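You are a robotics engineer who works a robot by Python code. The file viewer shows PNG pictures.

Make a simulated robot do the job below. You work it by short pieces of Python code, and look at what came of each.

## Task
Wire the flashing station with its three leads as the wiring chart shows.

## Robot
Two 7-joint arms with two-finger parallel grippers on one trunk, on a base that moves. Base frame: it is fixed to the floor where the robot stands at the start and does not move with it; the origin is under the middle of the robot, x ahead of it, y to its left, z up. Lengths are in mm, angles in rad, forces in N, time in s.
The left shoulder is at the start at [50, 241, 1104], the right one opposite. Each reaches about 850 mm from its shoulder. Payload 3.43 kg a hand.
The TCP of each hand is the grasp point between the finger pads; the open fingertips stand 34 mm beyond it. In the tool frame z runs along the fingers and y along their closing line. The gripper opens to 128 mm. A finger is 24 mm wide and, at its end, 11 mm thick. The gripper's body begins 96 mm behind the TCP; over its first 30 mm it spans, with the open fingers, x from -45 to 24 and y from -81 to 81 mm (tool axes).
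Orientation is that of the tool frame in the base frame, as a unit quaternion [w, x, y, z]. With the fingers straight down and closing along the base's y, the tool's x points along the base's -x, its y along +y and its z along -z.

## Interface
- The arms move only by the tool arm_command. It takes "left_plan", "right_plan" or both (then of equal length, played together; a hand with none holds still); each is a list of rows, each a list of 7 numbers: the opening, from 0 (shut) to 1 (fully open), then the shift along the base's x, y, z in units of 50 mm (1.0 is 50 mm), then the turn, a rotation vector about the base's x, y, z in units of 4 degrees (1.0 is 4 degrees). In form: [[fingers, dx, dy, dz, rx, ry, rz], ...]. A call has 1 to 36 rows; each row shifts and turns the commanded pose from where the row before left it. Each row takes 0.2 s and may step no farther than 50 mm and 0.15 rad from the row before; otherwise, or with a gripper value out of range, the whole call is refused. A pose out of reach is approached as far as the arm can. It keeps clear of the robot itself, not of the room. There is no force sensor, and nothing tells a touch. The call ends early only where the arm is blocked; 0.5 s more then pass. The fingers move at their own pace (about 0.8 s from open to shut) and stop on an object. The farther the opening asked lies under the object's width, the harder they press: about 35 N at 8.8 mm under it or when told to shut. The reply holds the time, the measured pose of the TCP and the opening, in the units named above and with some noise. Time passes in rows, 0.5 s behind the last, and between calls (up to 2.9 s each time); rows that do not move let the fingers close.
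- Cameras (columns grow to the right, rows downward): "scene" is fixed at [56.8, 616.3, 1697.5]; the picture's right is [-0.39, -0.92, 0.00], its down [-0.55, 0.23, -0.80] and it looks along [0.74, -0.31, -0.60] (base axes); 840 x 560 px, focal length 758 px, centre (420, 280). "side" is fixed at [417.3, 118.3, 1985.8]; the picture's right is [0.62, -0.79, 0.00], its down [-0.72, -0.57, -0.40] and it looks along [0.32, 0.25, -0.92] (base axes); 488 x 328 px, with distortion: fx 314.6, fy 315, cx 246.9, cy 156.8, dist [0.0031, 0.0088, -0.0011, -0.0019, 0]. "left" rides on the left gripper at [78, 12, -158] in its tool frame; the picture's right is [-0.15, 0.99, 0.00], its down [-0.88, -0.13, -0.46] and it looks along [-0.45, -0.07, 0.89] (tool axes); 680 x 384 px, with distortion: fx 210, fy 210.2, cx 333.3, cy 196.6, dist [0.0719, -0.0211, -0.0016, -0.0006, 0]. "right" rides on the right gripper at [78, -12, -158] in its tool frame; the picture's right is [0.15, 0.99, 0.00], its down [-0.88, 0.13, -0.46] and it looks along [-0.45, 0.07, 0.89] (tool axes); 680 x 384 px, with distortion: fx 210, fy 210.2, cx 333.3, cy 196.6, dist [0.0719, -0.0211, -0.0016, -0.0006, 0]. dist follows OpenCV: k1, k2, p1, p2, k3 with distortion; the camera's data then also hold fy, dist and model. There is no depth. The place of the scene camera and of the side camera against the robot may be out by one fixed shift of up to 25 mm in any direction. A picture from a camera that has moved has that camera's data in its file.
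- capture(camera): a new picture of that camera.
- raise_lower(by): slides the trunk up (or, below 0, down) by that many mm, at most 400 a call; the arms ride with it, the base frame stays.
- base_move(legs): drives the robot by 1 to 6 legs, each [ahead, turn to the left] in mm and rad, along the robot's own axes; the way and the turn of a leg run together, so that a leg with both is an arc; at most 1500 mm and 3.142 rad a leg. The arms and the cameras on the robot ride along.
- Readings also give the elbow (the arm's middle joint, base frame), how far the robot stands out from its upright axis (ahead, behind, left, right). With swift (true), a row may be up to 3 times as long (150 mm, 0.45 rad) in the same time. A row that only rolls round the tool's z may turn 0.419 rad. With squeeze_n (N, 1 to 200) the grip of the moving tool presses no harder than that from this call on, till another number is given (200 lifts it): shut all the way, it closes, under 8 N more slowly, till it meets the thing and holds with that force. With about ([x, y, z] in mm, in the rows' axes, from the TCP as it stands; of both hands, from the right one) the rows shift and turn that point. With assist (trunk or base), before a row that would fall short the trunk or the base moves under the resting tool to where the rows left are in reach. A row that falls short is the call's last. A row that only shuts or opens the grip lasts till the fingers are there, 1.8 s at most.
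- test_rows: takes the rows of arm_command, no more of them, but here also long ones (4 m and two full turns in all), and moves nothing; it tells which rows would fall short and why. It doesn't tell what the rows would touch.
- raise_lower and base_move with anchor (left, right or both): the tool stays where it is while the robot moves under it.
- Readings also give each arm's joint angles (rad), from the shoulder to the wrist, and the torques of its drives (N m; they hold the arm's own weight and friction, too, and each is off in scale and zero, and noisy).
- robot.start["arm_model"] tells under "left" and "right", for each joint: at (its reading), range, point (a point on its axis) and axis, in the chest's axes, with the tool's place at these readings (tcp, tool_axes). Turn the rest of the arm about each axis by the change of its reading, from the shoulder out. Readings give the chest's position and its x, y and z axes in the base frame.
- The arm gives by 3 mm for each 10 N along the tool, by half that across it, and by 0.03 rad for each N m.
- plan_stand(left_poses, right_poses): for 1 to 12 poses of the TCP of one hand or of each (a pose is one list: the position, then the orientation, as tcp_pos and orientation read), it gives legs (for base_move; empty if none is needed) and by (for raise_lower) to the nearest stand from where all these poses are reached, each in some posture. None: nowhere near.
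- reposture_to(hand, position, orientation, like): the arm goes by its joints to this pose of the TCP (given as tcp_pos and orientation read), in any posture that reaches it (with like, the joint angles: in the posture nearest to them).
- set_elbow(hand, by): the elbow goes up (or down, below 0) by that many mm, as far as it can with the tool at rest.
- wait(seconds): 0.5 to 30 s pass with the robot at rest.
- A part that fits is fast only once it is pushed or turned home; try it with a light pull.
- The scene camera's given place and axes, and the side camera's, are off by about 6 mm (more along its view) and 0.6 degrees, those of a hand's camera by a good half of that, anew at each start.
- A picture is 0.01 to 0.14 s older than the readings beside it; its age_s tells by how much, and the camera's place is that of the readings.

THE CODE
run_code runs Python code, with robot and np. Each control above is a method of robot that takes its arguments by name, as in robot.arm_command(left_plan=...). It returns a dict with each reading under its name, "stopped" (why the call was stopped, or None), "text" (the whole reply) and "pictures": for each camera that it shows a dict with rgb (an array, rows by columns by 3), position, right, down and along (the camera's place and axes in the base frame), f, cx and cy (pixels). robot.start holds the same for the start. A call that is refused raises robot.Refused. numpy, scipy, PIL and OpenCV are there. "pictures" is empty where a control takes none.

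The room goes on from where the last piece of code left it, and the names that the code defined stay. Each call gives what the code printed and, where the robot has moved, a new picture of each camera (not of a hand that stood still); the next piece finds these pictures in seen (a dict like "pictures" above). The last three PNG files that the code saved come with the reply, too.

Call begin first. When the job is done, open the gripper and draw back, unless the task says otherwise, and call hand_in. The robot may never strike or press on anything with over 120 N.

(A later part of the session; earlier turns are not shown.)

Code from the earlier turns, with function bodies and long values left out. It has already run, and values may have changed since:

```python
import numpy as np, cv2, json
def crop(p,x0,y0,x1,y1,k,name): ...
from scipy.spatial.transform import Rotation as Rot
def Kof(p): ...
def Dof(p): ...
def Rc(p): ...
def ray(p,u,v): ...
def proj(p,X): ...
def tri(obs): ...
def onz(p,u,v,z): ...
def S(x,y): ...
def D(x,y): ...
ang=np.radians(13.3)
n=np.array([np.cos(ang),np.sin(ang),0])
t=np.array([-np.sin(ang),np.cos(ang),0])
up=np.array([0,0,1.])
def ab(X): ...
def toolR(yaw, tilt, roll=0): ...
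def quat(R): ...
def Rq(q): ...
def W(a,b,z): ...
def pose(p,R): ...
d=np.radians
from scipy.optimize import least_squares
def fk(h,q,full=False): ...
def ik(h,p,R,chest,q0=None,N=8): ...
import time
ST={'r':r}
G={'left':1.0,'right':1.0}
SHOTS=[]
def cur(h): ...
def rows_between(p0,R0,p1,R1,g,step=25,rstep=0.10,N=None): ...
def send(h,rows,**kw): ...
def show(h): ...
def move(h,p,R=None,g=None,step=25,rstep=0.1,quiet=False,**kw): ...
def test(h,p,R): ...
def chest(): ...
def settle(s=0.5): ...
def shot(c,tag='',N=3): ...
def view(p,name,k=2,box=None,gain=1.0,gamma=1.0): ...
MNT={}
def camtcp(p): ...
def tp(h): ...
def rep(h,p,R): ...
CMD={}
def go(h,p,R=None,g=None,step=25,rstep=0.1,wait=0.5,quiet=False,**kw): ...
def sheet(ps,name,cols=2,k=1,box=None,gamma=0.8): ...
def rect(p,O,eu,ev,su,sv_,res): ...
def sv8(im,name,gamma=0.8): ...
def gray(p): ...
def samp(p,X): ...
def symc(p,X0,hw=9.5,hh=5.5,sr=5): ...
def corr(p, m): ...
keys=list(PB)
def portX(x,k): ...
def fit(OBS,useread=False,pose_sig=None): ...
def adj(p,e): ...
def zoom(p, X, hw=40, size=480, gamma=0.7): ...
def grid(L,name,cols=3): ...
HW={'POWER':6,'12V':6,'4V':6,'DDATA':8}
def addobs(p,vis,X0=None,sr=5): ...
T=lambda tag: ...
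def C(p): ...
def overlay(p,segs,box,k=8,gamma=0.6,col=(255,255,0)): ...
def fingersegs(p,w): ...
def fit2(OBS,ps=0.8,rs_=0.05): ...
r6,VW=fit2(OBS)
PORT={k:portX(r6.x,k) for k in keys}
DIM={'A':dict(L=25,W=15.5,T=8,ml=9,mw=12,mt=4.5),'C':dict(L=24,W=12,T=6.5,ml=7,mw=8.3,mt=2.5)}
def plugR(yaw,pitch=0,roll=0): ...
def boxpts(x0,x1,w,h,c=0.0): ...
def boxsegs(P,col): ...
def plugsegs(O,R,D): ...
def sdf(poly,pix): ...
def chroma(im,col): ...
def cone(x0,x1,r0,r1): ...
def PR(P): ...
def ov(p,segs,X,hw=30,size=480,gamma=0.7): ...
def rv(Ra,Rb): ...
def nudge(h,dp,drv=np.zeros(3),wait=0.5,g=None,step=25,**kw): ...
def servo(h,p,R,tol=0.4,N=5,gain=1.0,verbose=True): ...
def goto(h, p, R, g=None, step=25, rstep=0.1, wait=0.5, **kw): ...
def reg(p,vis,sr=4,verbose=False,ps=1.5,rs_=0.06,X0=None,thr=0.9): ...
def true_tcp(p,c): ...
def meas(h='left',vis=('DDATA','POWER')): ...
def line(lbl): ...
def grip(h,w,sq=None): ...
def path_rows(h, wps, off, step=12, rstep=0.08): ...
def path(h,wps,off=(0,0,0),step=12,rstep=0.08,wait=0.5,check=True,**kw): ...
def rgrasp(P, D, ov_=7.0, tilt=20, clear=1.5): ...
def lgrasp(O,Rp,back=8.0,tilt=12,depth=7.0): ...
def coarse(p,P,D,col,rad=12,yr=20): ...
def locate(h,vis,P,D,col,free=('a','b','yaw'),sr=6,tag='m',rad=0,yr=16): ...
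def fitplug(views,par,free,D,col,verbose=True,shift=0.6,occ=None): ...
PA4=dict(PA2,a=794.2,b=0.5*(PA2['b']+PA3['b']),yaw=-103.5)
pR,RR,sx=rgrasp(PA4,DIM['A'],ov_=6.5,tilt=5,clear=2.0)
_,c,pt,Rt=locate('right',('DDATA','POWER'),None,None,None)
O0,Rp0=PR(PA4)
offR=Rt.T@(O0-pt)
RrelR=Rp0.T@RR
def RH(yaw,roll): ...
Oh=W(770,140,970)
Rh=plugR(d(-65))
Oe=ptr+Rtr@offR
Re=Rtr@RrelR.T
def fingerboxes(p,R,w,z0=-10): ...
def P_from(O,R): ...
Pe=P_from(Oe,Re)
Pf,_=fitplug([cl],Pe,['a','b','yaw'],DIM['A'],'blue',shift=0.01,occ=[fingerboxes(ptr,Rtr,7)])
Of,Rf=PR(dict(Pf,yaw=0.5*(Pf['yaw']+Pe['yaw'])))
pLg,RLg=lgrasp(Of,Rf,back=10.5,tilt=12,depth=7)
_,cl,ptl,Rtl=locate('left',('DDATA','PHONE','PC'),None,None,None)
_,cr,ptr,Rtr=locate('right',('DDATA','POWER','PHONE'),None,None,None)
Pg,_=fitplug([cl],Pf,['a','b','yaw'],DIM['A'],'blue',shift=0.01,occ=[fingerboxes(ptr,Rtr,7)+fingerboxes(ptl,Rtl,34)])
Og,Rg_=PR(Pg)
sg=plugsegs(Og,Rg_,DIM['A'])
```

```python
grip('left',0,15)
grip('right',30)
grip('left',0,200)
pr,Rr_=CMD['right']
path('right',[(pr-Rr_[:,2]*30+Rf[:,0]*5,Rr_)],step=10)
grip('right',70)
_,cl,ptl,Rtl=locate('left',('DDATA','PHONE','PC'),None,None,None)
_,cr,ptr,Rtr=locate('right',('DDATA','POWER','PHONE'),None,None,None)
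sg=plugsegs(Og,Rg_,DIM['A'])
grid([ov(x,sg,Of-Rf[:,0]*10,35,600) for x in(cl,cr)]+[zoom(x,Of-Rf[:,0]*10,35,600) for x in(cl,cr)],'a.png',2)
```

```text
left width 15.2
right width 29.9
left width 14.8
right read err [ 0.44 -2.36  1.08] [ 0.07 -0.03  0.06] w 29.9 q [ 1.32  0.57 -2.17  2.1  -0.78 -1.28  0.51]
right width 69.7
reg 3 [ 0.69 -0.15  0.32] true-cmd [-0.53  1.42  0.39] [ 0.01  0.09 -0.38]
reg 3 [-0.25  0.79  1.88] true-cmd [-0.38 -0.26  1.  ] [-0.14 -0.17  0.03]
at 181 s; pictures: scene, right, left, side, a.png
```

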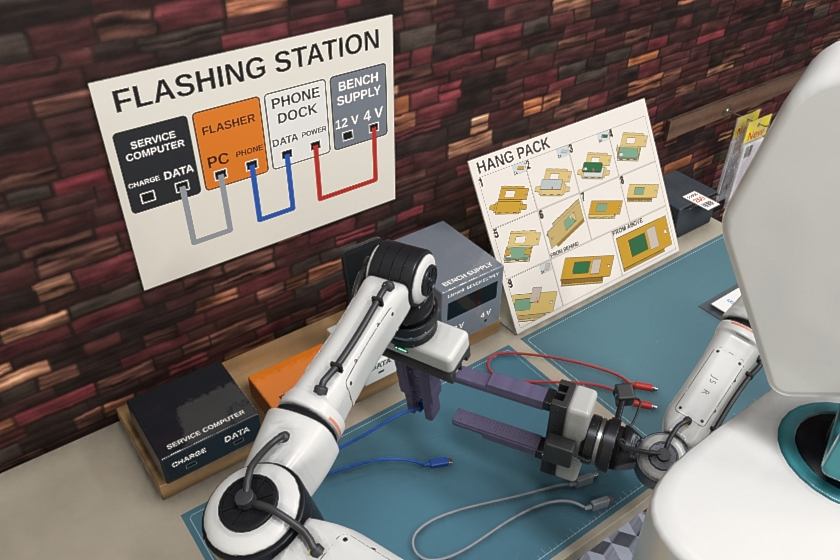

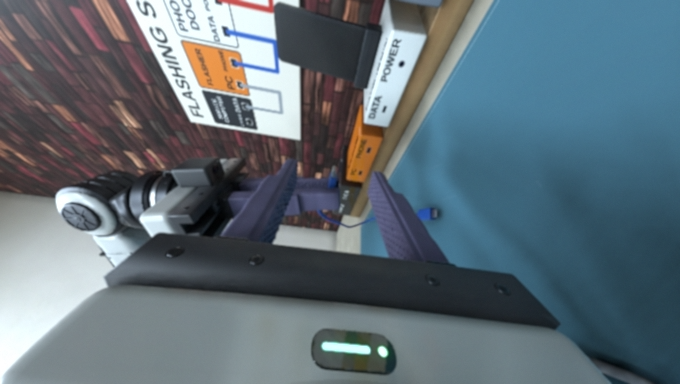

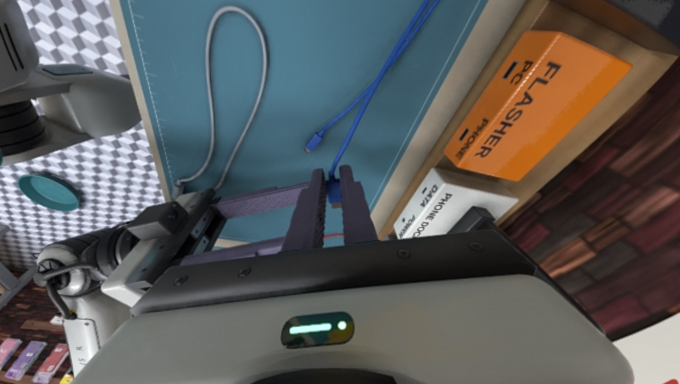

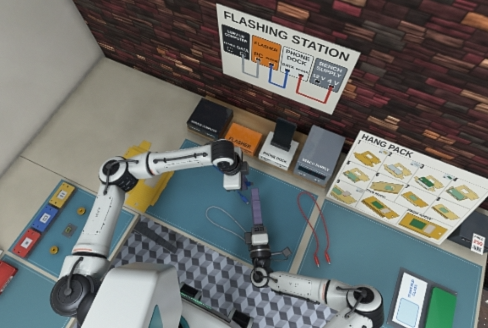

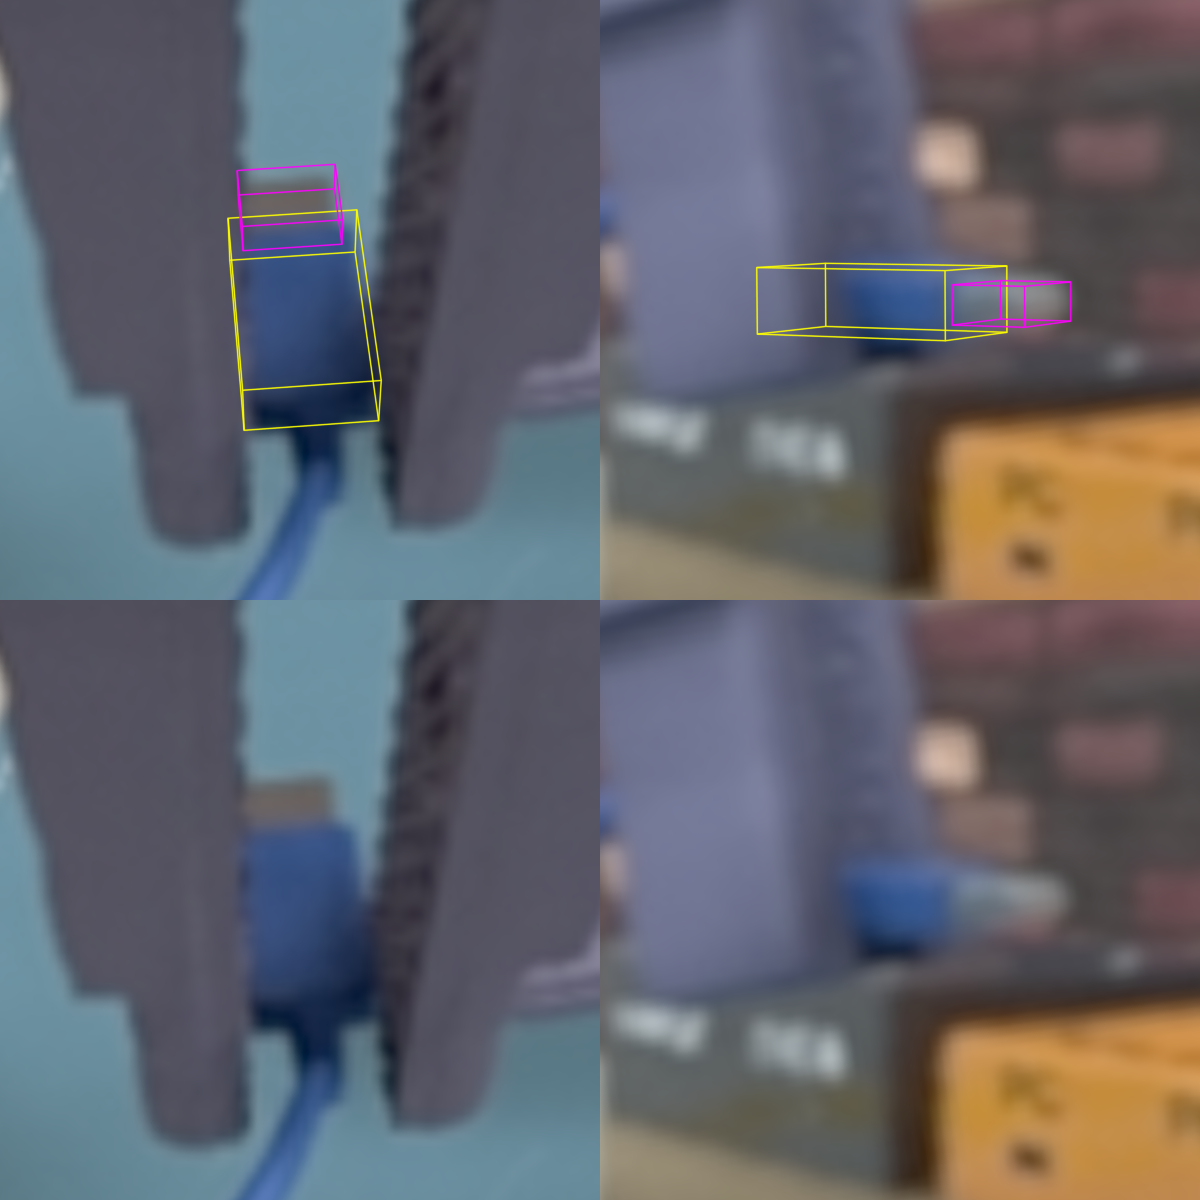

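```python
offL=Rtl.T@(Og-ptl);offL[1]=0;offL[0]+=0.8;print(offL, np.degrees(Rot.from_matrix(Rg_.T@Rtl@toolR(0,0).T).as_euler('ZYX')))
RrelL=toolR(0,d(12))
CMD['left']=(0.5*(ptl+CMD['left'][0]),CMD['left'][1])
pr,Rr_=CMD['right']
path('right',[(pr-Rr_[:,2]*30+up*20-t*30,Rr_)],step=15)
RL0=plugR(0)@RrelL
path('left',[(W(800,200,950),plugR(d(-20))@RrelL),(PORT['PHONE']-n*50+up*10,RL0),(PORT['PHONE']-n*24,RL0)],off=offL,step=12)
def campose(h,cam,R): return cam-R@MNT[h][0]
Ro=toolR(ang+d(95),d(65));po=campose('right',W(790,65,940),Ro);print(ab(po))
G['right']=0.1
rows,end=path_rows('right',[(W(720,120,1000),toolR(ang+d(70),d(55))),(po,Ro)],(0,0,0),20,0.1);print(len(rows),robot.test_rows(right_plan=rows)['text'])
for x in ik('right',po,Ro,chest(),np.array(ST['r']['right_joint angles']),6): print(x[0],x[1],ab(x[2]))
```

```text
[-22.89   0.    29.86] [  0.51 -11.95  -0.08]
right read err [0.28 0.32 1.48] [ 0.19 -0.17 -0.08] w 69.7 q [ 1.3   0.77 -2.18  2.25 -0.88 -1.23  0.47]
left read err [-0.26  0.15 -1.98] [-0.27  0.29 -0.04] w 14.8 q [ 1.37  0.28 -1.36  1.14  1.18 -1.49  0.82]
[762.69 239.44 943.92]
23 every row is in reach
0.64 [ 1.43  0.24 -1.91  1.12 -0.18  0.69  1.48] [ 592.8 -178.7 1156.8]
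0.64 [ 1.07  0.24 -1.22  1.12 -1.07  0.91  1.89] [ 562.04 -178.37 1063.41]
0.63 [ 1.06  0.23 -1.2   1.12 -1.09  0.92  1.9 ] [ 560.88 -177.36 1060.84]
0.57 [ 0.93  0.16 -0.94  1.12  1.79 -1.06 -1.18] [ 544.88 -158.81 1029.63]
0.18 [ 1.66  0.09 -2.39  1.12 -2.58 -0.75 -2.07] [ 600.54 -138.93 1217.98]
at 188 s; pictures: scene, right, left, side
```

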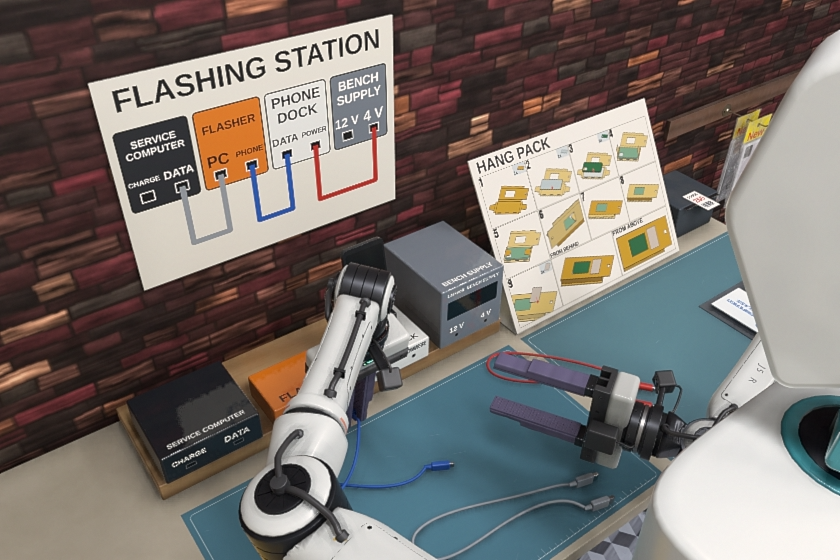

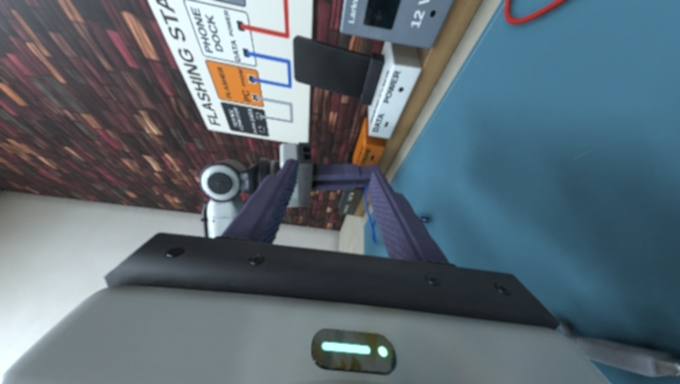

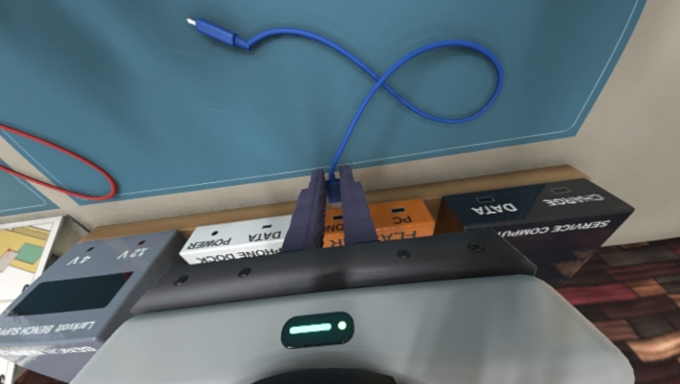

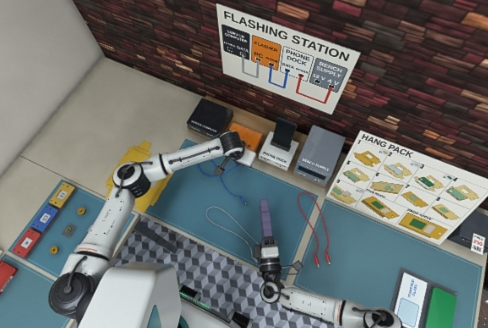

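```python
path('right',[(W(720,120,1000),toolR(ang+d(70),d(55))),(po,Ro)],step=20,rstep=0.1);show('right')
def portsegs(k,w=13,h=5.5):
    c=[PORT[k]+t*y*w/2+up*z*h/2 for y,z in((1,1),(-1,1),(-1,-1),(1,-1))];return [(c[i],c[(i+1)%4],(0,255,0)) for i in range(4)]
VL=('PC','DDATA','POWER','CDATA');VR=('DDATA','POWER','PHONE')
_,cl,ptl,Rtl=locate('left',VL,None,None,None)
_,cr,ptr,Rtr=locate('right',VR,None,None,None)
Oe=ptl+Rtl@offL;Re=Rtl@RrelL.T;print(P_from(Oe,Re))
sg=plugsegs(Oe,Re,DIM['A'])+portsegs('PHONE')
grid([ov(x,sg,Oe+n*8,25,600) for x in(cl,cr)]+[zoom(x,Oe+n*8,25,600) for x in(cl,cr)],'a.png',2)
```

```text
right read err [1.66 1.58 1.88] [0.04 0.   0.02] w 12.7 q [ 1.63  0.12 -2.32  1.11  0.46  0.73  1.12]
right ab [764.35 241.03 945.8 ] w 12.7 q [ 1.63  0.12 -2.32  1.11  0.46  0.73  1.12] elb [ 603.2  -144.65 1209.1 ] t 193.1
reg 3 [-0.28  0.45 -1.38] true-cmd [ 0.54  0.   -0.49] [-0.19  0.23 -0.15]
code15:17: RuntimeWarning: overflow encountered in scalar multiply
  w=w-w.mean();w2=w2-w2.mean();Sx[j+ns,i+ns]=(w*w2).sum()/np.sqrt((w*w).sum()*(w2*w2).sum()+1e-9)
reg 1 [-1.26  0.97  0.12] true-cmd [-0.98  1.67  2.02] [ 0.08 -0.13  0.04]
{'a': np.float64(878.3663958367581), 'b': np.float64(218.74978050536944), 'z': np.float64(905.9368092914561), 'yaw': np.float64(-0.1458403543405334), 'pitch': np.float64(-0.22559442686451486), 'roll': np.float64(-0.19367838129508874)}
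at 193 s; pictures: scene, right, side, a.png
```

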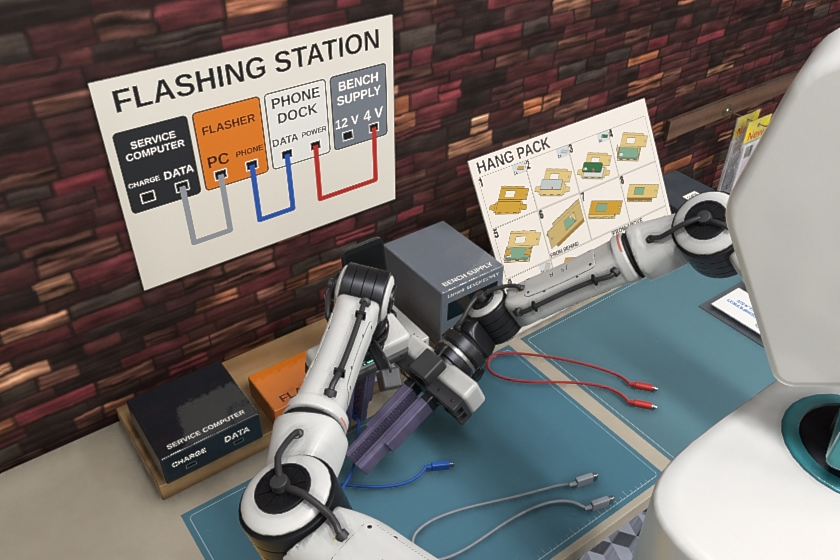

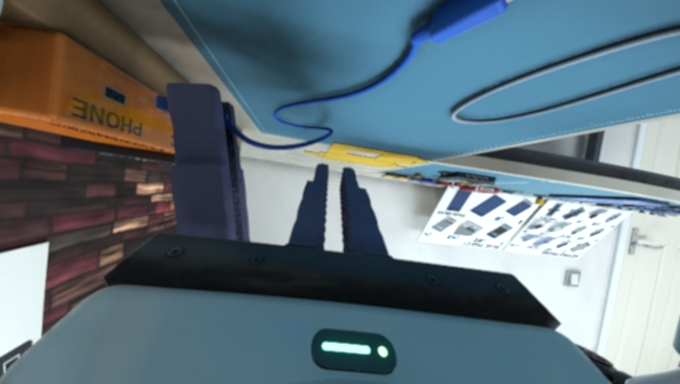

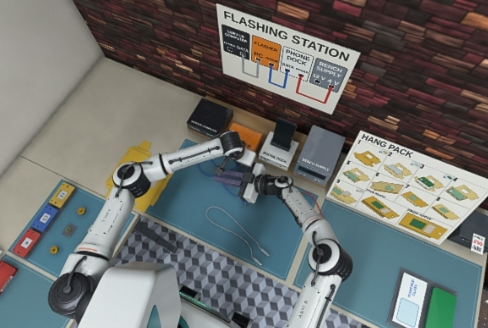

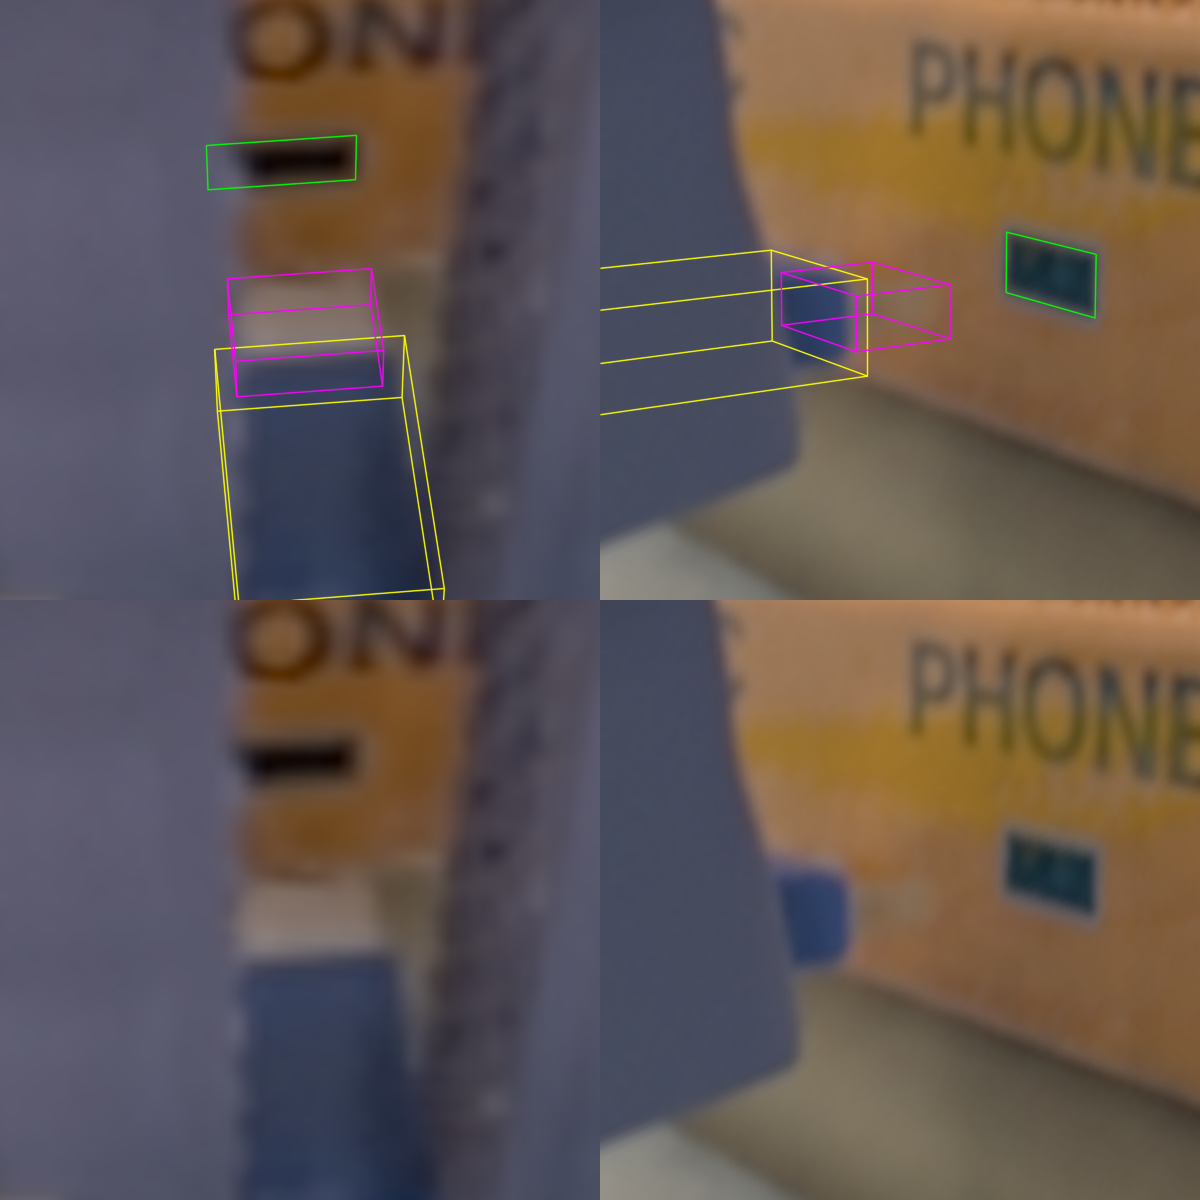

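```python
def fingerboxes(p,R,w,z0=-30):
    return [p+np.array([[x,sg*(w/2+y),z] for x in(-12,12) for y in(0,11) for z in(z0,34)])@R.T for sg in(1,-1)]
def P_from(O,R):
    e=Rot.from_matrix(R).as_euler('ZYX');o=ab(O);return {k:float(v) for k,v in dict(a=o[0],b=o[1],z=o[2],yaw=np.degrees(e[0]-ang),pitch=-np.degrees(e[1]),roll=np.degrees(e[2])).items()}
DIM['A'].update(W=15.6,T=7.8,L=25)
fb=fingerboxes(ptl,Rtl,15.6)
Pe=P_from(Oe-n*1.3,Re)
def fit_inhand(cl,cr,Pe,D,col,fb,free=('a','b','z')):
    return fitplug([cl,cr],Pe,list(free),D,col,shift=0.01,occ=[[fb[0]],[fb[1]]])[0]
Pf=fit_inhand(cl,cr,Pe,DIM['A'],'blue',fb)
Of,Rf=PR(Pf);print('off',Rtl.T@(Of-ptl),'vs port',ab(Of-PORT['PHONE']))
sg=plugsegs(Of,Rf,DIM['A'])+portsegs('PHONE')
grid([ov(x,sg,Of+n*2,14,600) for x in(cl,cr)]+[zoom(x,Of+n*2,14,600) for x in(cl,cr)],'a.png',2)
```

```text
{'a': 876.61, 'b': 218.97, 'z': 906.36} rms 0.502 [-0. -0. -0.  0.]
off [-21.26   0.21  29.09] vs port [-25.31   0.07  -0.17]
at 193 s; pictures: a.png
```

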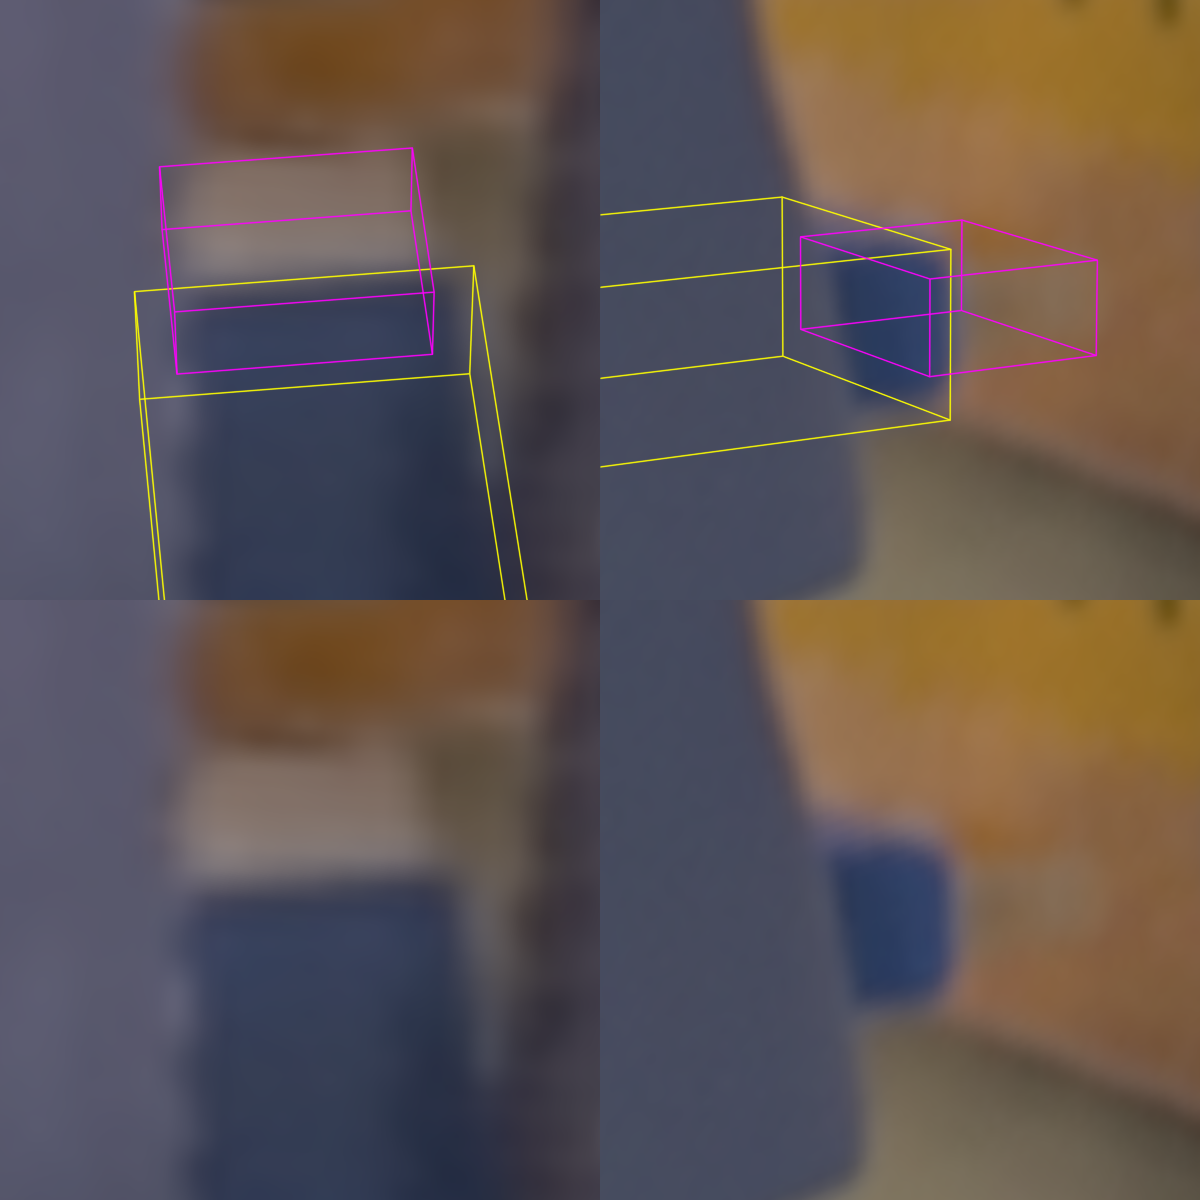

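```python
offL=Rtl.T@(Of+up*0.35-ptl)
def where(h,k,vis,off,Rrel,D,verbose=True):
    p=shot(h,'w',3);SHOTS.pop();c=reg(p,vis,sr=5,ps=2);pt,Rt=true_tcp(p,c);O=pt+Rt@off;R=Rt@Rrel.T
    tip=O+R[:,0]*D['ml'];P=P_from(O,R);e=ab(tip-PORT[k])
    if verbose: print('tip-port',e,'ypr',np.array([P['yaw'],P['pitch'],P['roll']]),'n',c['nob'],'lag',ab(pt-CMD[h][0]))
    return e,c,O,R
def both(k,c,O,R,D,other='right',vis=None,name='a.png',hw=16):
    p=shot(other,'w',3);SHOTS.pop();c2=reg(p,vis,sr=5,ps=2) if vis else adj(C(p),EO[other])
    sg=plugsegs(O,R,D)+portsegs(k,*PSZ[k]);X=PORT[k]-n*6
    grid([ov(x,sg,X,hw,500) for x in(c,c2)]+[zoom(x,X,hw,500) for x in(c,c2)],name,2);return c2
PSZ={k:(13,5.5) for k in keys};PSZ.update(DDATA=(9.4,3.6),POWER=(6,6));PSZ['4V']=(6,6)
EO={'right':cr['e']}
VL=('PC','DDATA','POWER')
nudge('left',n*10,step=4)
e,c,O,R=where('left','PHONE',VL,offL,RrelL,DIM['A'])
nudge('left',n*3.5-t*e[1]*0.8-up*e[2]*0.8,step=2)
e,c,O,R=where('left','PHONE',VL,offL,RrelL,DIM['A'])
c2=both('PHONE',c,O,R,DIM['A'])
```

```text
tip-port [-6.98  0.69 -0.31] ypr [-0.12 -0.25 -0.17] n 1 lag [-0.12  0.63 -0.92]
tip-port [-2.55  0.07 -0.09] ypr [-0.05 -0.17 -0.24] n 1 lag [ 0.77  0.55 -1.  ]
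at 196 s; pictures: scene, left, side, a.png
```

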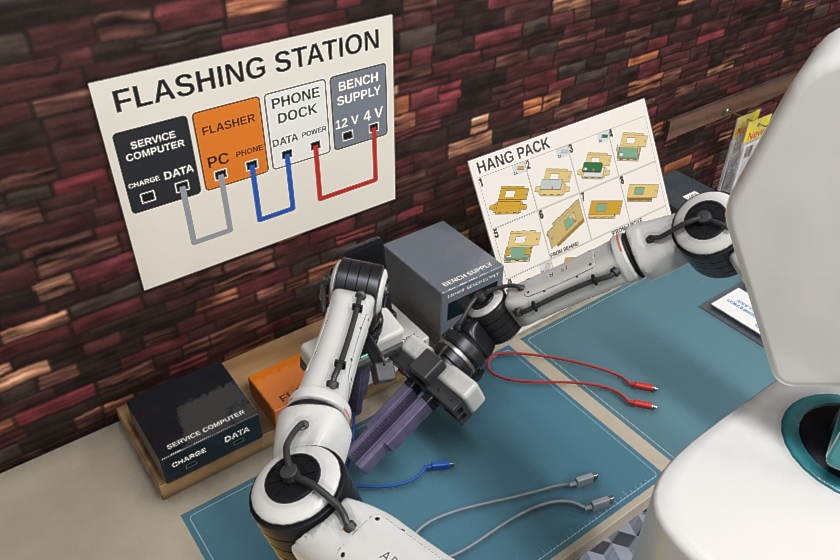

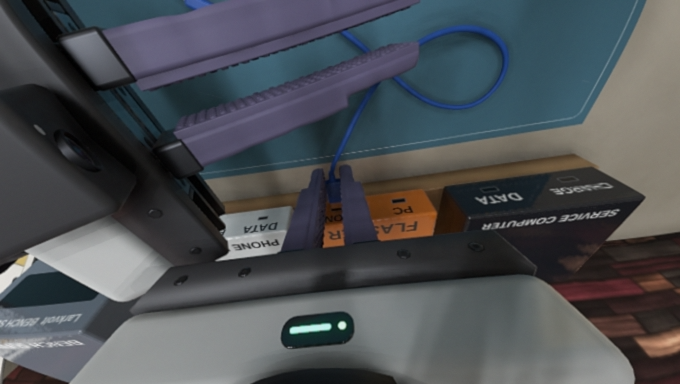

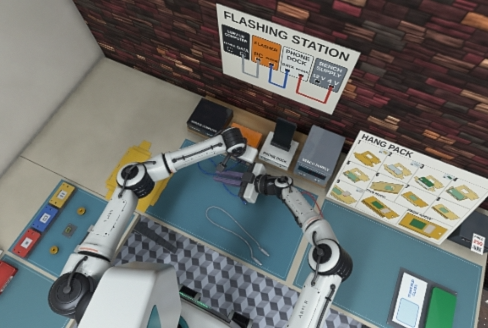

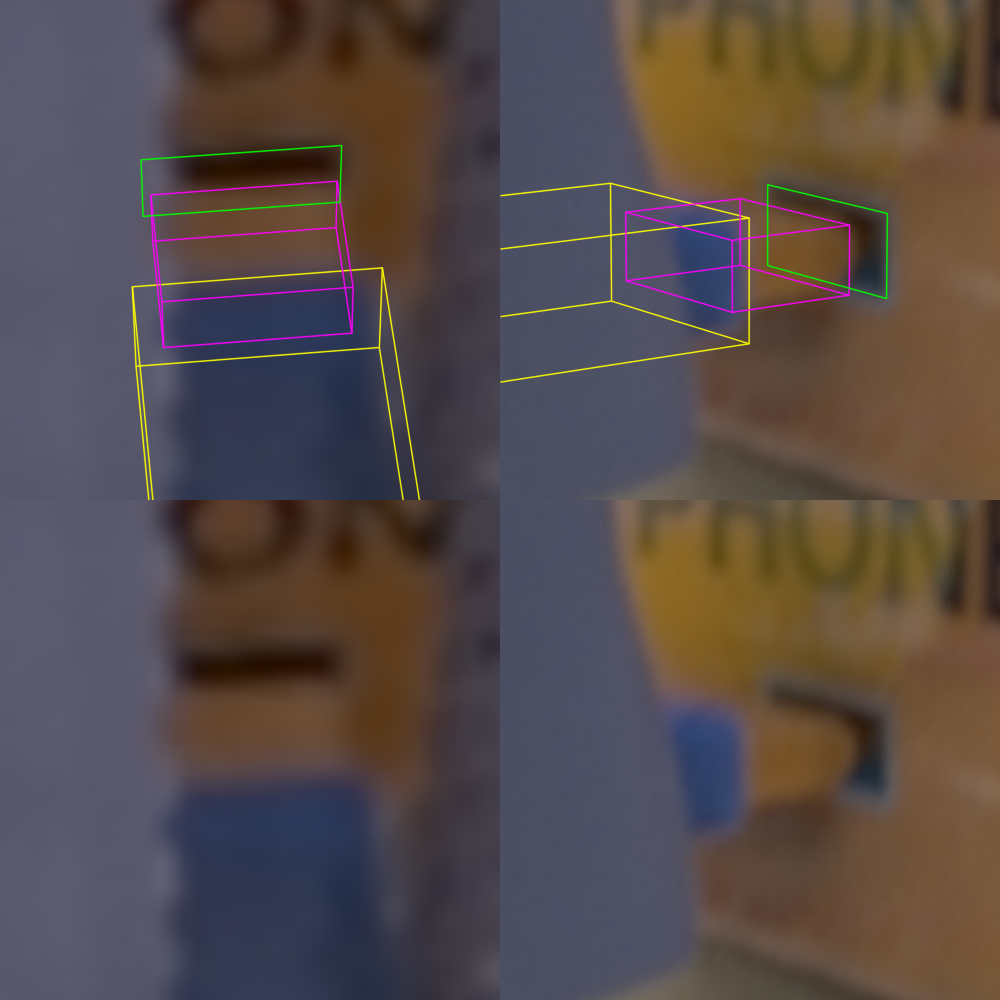

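```python
vcu0=[v for v in VW if v['tag']=='cu0'][0]
REFV={'CHG':vcu0,'CDATA':vcu0,'PC':vcu0,'PHONE':vcu0,'DDATA':VW[6],'POWER':VW[6],'12V':VW[1],'4V':VW[1]}
LW={'CHG':25,'CDATA':20,'PC':12,'PHONE':24,'DDATA':20,'POWER':24,'12V':16,'4V':13}
RES=0.25
def patch(p,X,hw,hh):
    U,V=np.meshgrid(np.arange(-hw,hw+.01,RES),np.arange(-hh,hh+.01,RES));Xs=X+U[...,None]*t+V[...,None]*up
    uv=proj(p,Xs.reshape(-1,3));H,Wd=p['rgb'].shape[:2];c=(Xs.reshape(-1,3)-p['position'])@Rc(p)
    if uv.min()<1 or uv[:,0].max()>Wd-2 or uv[:,1].max()>H-2 or c[:,2].min()<10 or (np.hypot(c[:,0],c[:,1])/c[:,2]).max()>1.9: return None
    return samp(p,Xs).astype(np.float32)
LM={}
for k in keys:
    parts=[(0,LW[k])] if LW[k]<18 else [(-LW[k]/2,LW[k]/2),(LW[k]/2,LW[k]/2)]
    for j,(o,hw) in enumerate(parts):
        X=PORT[k]+up*13.5+t*o;LM[f'{k}_{j}']=(X,hw,6.5,patch(REFV[k],X,hw,6.5))
    LM[k]=(PORT[k],HW.get(k,9.6),5.5,patch(REFV[k],PORT[k],HW.get(k,9.6),5.5))
def match(c,nm,sr):
    X,hw,hh,Tm=LM[nm];I=patch(c,X,hw+sr,hh+sr)
    if I is None: return None
    J=np.c_[proj(c,X+t)[0]-proj(c,X)[0],proj(c,X+up)[0]-proj(c,X)[0]];Ji=np.linalg.inv(J)
    Sg=Ji@Ji.T*(0.8 if c['cam']=='left' else 1.15)**2;w_,V_=np.linalg.eigh(Sg);Sg=V_@np.diag(np.maximum(w_-0.5,0.02))@V_.T/RES**2
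    g_=np.arange(-24,25);U,V=np.meshgrid(g_,g_);Q=np.linalg.inv(Sg);K=np.exp(-.5*(Q[0,0]*U*U+2*Q[0,1]*U*V+Q[1,1]*V*V));K/=K.sum()
    Tb=cv2.filter2D(Tm,-1,K.astype(np.float32),borderType=cv2.BORDER_REFLECT)
    S_=cv2.matchTemplate(I,Tb,cv2.TM_CCOEFF_NORMED);j,i=np.unravel_index(S_.argmax(),S_.shape)
    if min(i,j)==0 or i==S_.shape[1]-1 or j==S_.shape[0]-1: return None
    pk=lambda a,b,c_:0.5*(a-c_)/(a-2*b+c_)
    Y=X+t*((i+pk(*S_[j,i-1:i+2]))*RES-sr)+up*((j+pk(*S_[j-1:j+2,i]))*RES-sr)
    return proj(c,Y)[0],float(S_[j,i])
def reg(p,vis=None,sr=5,verbose=False,ps=1.5,rs_=0.06,skip=(),thr=0.88):
    q=C(p);c=q;e=np.zeros(6);ob=[]
    for it,sr_ in enumerate((sr,2)):
        ob=[]
        for nm in LM:
            if nm in skip: continue
            m=match(c,nm,sr_)
            if m and m[1]>thr: ob.append((nm,m[0],m[1]))
        def f(e):
            c=adj(q,e);return np.concatenate([(proj(c,LM[k][0])[0]-uv)/0.12 for k,uv,_ in ob]+[e[:3]/ps,e[3:]/d(rs_)])
        if not ob: break
        r=least_squares(f,e,x_scale=[1,1,1,.002,.002,.002],loss='soft_l1',f_scale=1.5);r=least_squares(f,r.x,x_scale=[1,1,1,.002,.002,.002],loss='cauchy',f_scale=2);e=r.x;c=adj(q,e)
    c=dict(c);c['e']=e;c['nob']=len(ob)
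    if verbose and ob: print([(k,round(s_,2),np.round(x*0.12,2).tolist()) for (k,_,s_),x in zip(ob,r.fun[:2*len(ob)].reshape(-1,2))],ab(e[:3]))
    return c
t0=time.time()
pl=shot('left','m',4);cl=reg(pl,verbose=True,skip=('PHONE',));ptl,Rtl=true_tcp(pl,cl)
pr_=shot('right','m',4);cr2=reg(pr_,verbose=True,skip=('PHONE',));print(ab(EO['right'][:3]),time.time()-t0)
O=ptl+Rtl@offL;R=Rtl@RrelL.T;print('left only',ab(O+R[:,0]*9-PORT['PHONE']))
Pf=fit_inhand(cl,cr2,P_from(O,R),DIM['A'],'blue',fingerboxes(ptl,Rtl,15.6));Of,Rf=PR(Pf);print('stereo',ab(Of+Rf[:,0]*9-PORT['PHONE']),Rtl.T@(Of-ptl),offL)
```

```text
Traceback (most recent call last):
  File "code47", line 45, in <module>
    pl=shot('left','m',4);cl=reg(pl,verbose=True,skip=('PHONE',));ptl,Rtl=true_tcp(pl,cl)
                             ~~~^^^^^^^^^^^^^^^^^^^^^^^^^^^^^^^^^
  File "code47", line 35, in reg
    m=match(c,nm,sr_)
  File "code47", line 23, in match
    Tb=cv2.filter2D(Tm,-1,K.astype(np.float32),borderType=cv2.BORDER_REFLECT)
cv2.error: OpenCV(4.12.0) /io/opencv/modules/imgproc/src/filter.dispatch.cpp:1527: error: (-215:Assertion failed) !_src.empty() in function 'filter2D'
at 196 s; pictures: none, as the robot has not moved
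```

```python
for k,(X,hw,hh,Tm) in list(LM.items()):
    if Tm is None: print('redo',k);LM[k]=(X,hw,hh,patch(VW[0],X,hw,hh))
t0=time.time()
pl=shot('left','m',4);cl=reg(pl,verbose=True,skip=('PHONE',));ptl,Rtl=true_tcp(pl,cl)
pr_=shot('right','m',4);cr2=reg(pr_,verbose=True,skip=('PHONE',));print(ab(EO['right'][:3]),time.time()-t0)
O=ptl+Rtl@offL;R=Rtl@RrelL.T;print('left only',ab(O+R[:,0]*9-PORT['PHONE']))
Pf=fit_inhand(cl,cr2,P_from(O,R),DIM['A'],'blue',fingerboxes(ptl,Rtl,15.6));Of,Rf=PR(Pf);print('stereo',ab(Of+Rf[:,0]*9-PORT['PHONE']),Rtl.T@(Of-ptl),offL)
```

```text
redo CHG
[('CHG_0', 0.95, [-0.01, 0.04]), ('CHG_1', 0.93, [0.06, 0.01]), ('CDATA_0', 0.97, [-0.08, -0.05]), ('CDATA_1', 0.98, [-0.04, 0.02]), ('PC', 0.92, [0.22, 0.03]), ('DDATA_0', 0.95, [0.08, 0.0]), ('DDATA_1', 0.95, [-0.02, -0.05]), ('DDATA', 0.97, [-0.15, -0.0])] [ 0.34 -0.75  0.98]
[('CHG_0', 0.95, [-0.12, 0.12]), ('CHG', 0.93, [0.15, -0.49])] [-1.09 -0.11  0.27]
[-1.26  0.97  0.12] 7.43960165977478
left only [-3.08 -0.18  0.25]
{'a': 890.71, 'b': 218.73, 'z': 906.68} rms 0.44 [ 0. -0. -0.  0.]
stereo [-2.22 -0.18  0.12] [-22.15   0.21  29.05] [-21.33   0.21  28.75]
at 196 s; pictures: none, as the robot has not moved
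```

```python
def where(h,k,off,Rrel,D,verbose=True):
    p=shot(h,'w',3);SHOTS.pop();c=reg(p,sr=4,ps=2,skip=(k,));pt,Rt=true_tcp(p,c);O=pt+Rt@off;R=Rt@Rrel.T
    tip=O+R[:,0]*D['ml'];P=P_from(O,R);e=ab(tip-PORT[k])
    if verbose: print('tip-port',e,'ypr',np.array([P['yaw'],P['pitch'],P['roll']]),'n',c['nob'],'lag',ab(pt-CMD[h][0]),'tq',np.array(ST['r'][h+'_joint torques']))
    return e,c,O,R
offL=offL+Rtl.T@(n*0.4)
nudge('left',n*1.5-up*0.3+t*0.15,step=1)
e,c,O,R=where('left','PHONE',offL,RrelL,DIM['A'])
nudge('left',n*4,step=1)
e,c,O,R=where('left','PHONE',offL,RrelL,DIM['A'])
c2=both('PHONE',c,O,R,DIM['A'])
```

```text
tip-port [-1.48 -0.71  0.98] ypr [-0.11 -0.26 -0.17] n 9 lag [-0.01 -0.37  0.42] tq [17.68 -0.79  4.62  1.59 -0.21  0.23 -0.09]
tip-port [1.48 0.3  0.11] ypr [-0.15 -0.52 -0.2 ] n 8 lag [-0.94  0.67 -0.27] tq [19.43 -0.43  5.07  0.98 -0.9   0.99 -0.04]
at 198 s; pictures: scene, left, side, a.png
```

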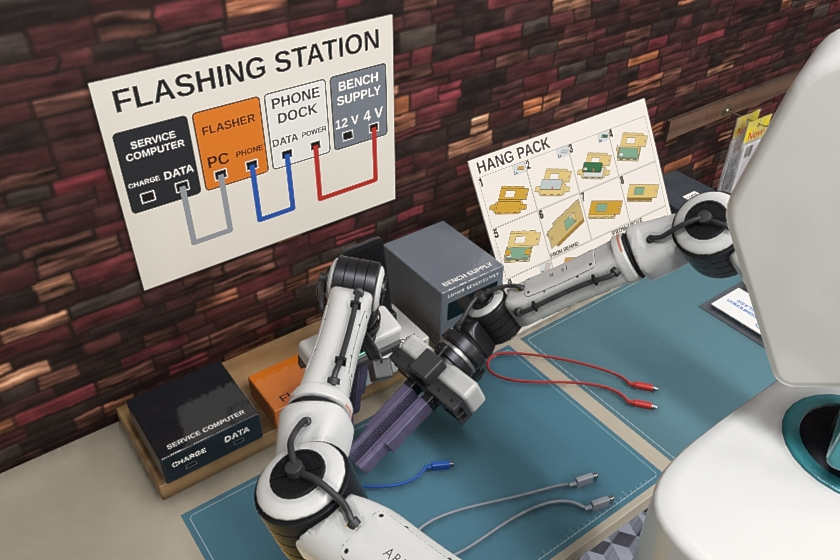

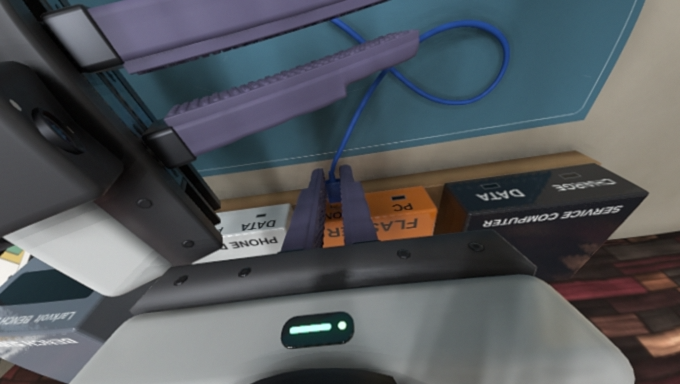

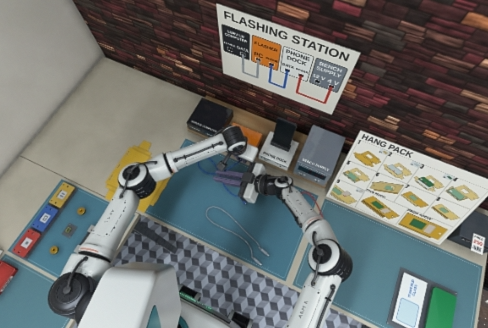

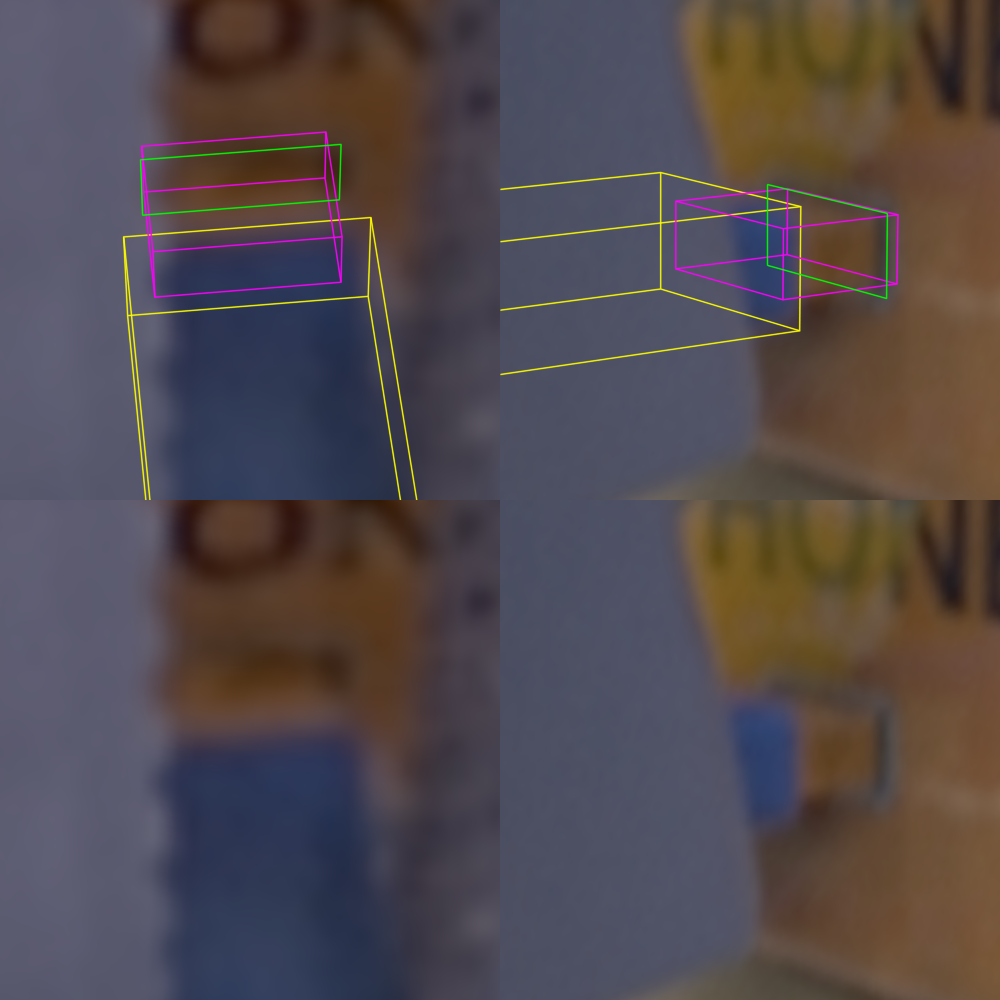

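```python
for i in range(2):
    nudge('left',n*2,step=1)
    e,c,O,R=where('left','PHONE',offL,RrelL,DIM['A'])
    if np.hypot(*ST['r']['left_joint torques'][4:6])>3.5: break
c2=both('PHONE',c,O,R,DIM['A'])
```

```text
tip-port [ 2.58 -0.06  0.09] ypr [-0.13 -0.63 -0.16] n 8 lag [-1.8   0.29 -0.23] tq [20.11  0.1   5.08  0.68 -1.24  1.4  -0.05]
tip-port [ 3.4  -0.03  0.1 ] ypr [-0.19 -0.83 -0.21] n 8 lag [-2.89  0.36 -0.1 ] tq [20.62  0.25  4.88  0.43 -1.68  1.82 -0.01]
at 201 s; pictures: scene, side, a.png
```

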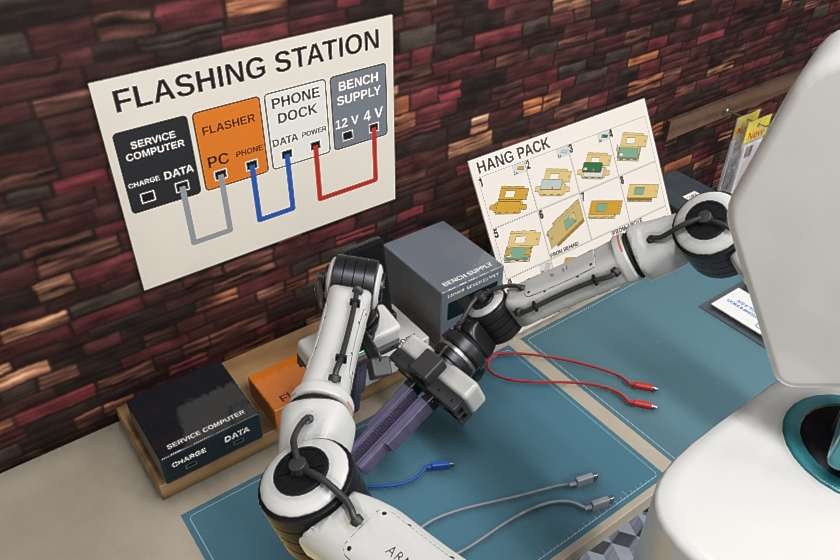

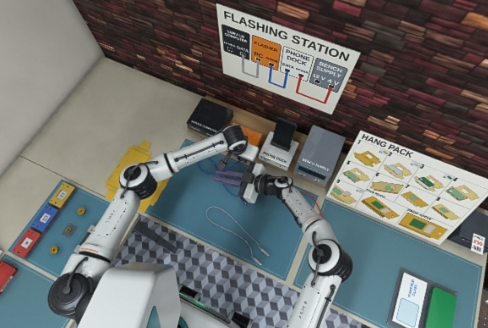

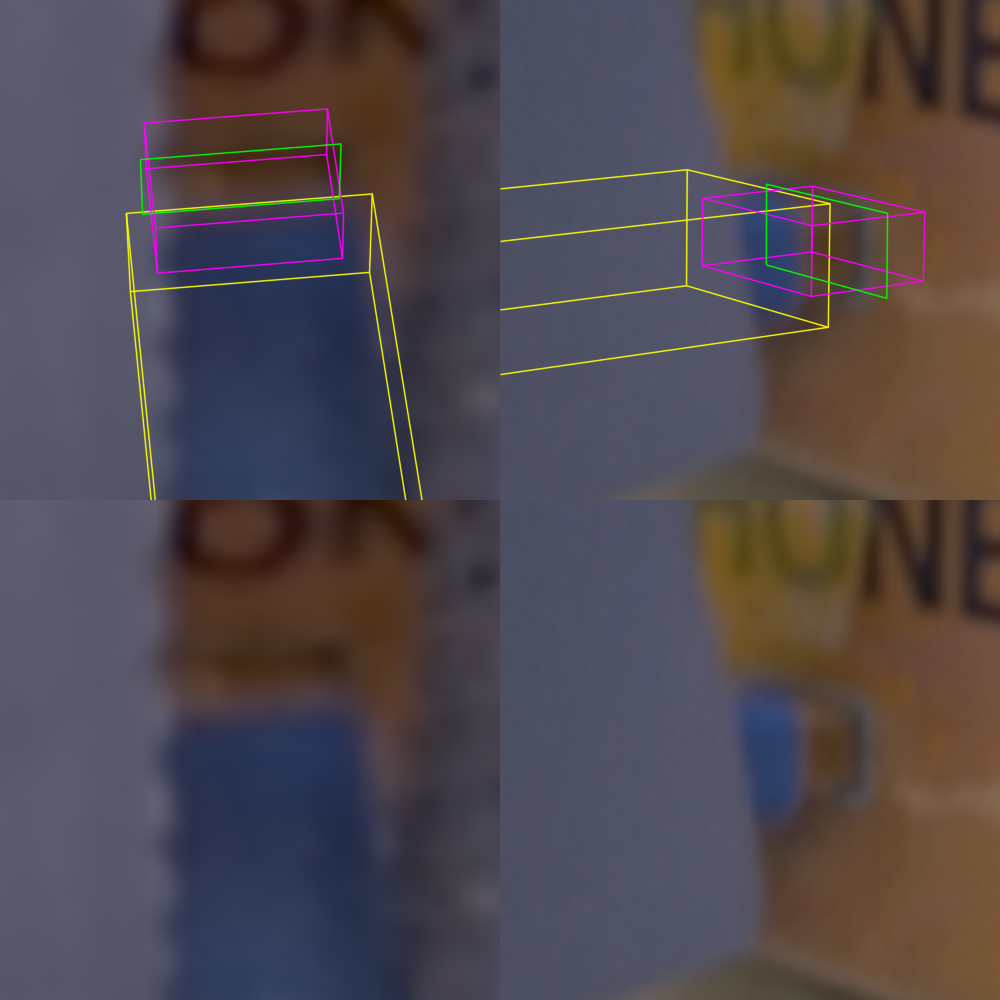

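```python
for i in range(4):
    nudge('left',n*2.5,step=1.25)
    e,c,O,R=where('left','PHONE',offL,RrelL,DIM['A'])
    if np.hypot(*ST['r']['left_joint torques'][4:6])>5.5: break
c2=both('PHONE',c,O,R,DIM['A'])
```

```text
tip-port [ 4.3  -0.12 -0.  ] ypr [-0.12 -1.03 -0.06] n 8 lag [-4.41  0.17 -0.08] tq [21.39 -0.08  5.35  0.38 -1.86  2.45 -0.06]
tip-port [ 7.82 -0.09  0.04] ypr [-0.18 -0.77 -0.16] n 8 lag [-3.5   0.28 -0.19] tq [20.96  0.29  5.03  0.65 -1.61  1.94 -0.03]
tip-port [ 8.38 -0.05 -0.01] ypr [-0.23 -1.03 -0.19] n 8 lag [-5.33  0.37 -0.08] tq [22.04  1.28  5.08 -0.16 -2.28  2.55 -0.05]
tip-port [ 8.42 -0.04 -0.03] ypr [-0.11 -1.49  0.02] n 8 lag [-7.59  0.21  0.18] tq [23.6   0.32  5.59 -0.29 -2.8   4.24 -0.11]
at 205 s; pictures: scene, left, side, a.png
```

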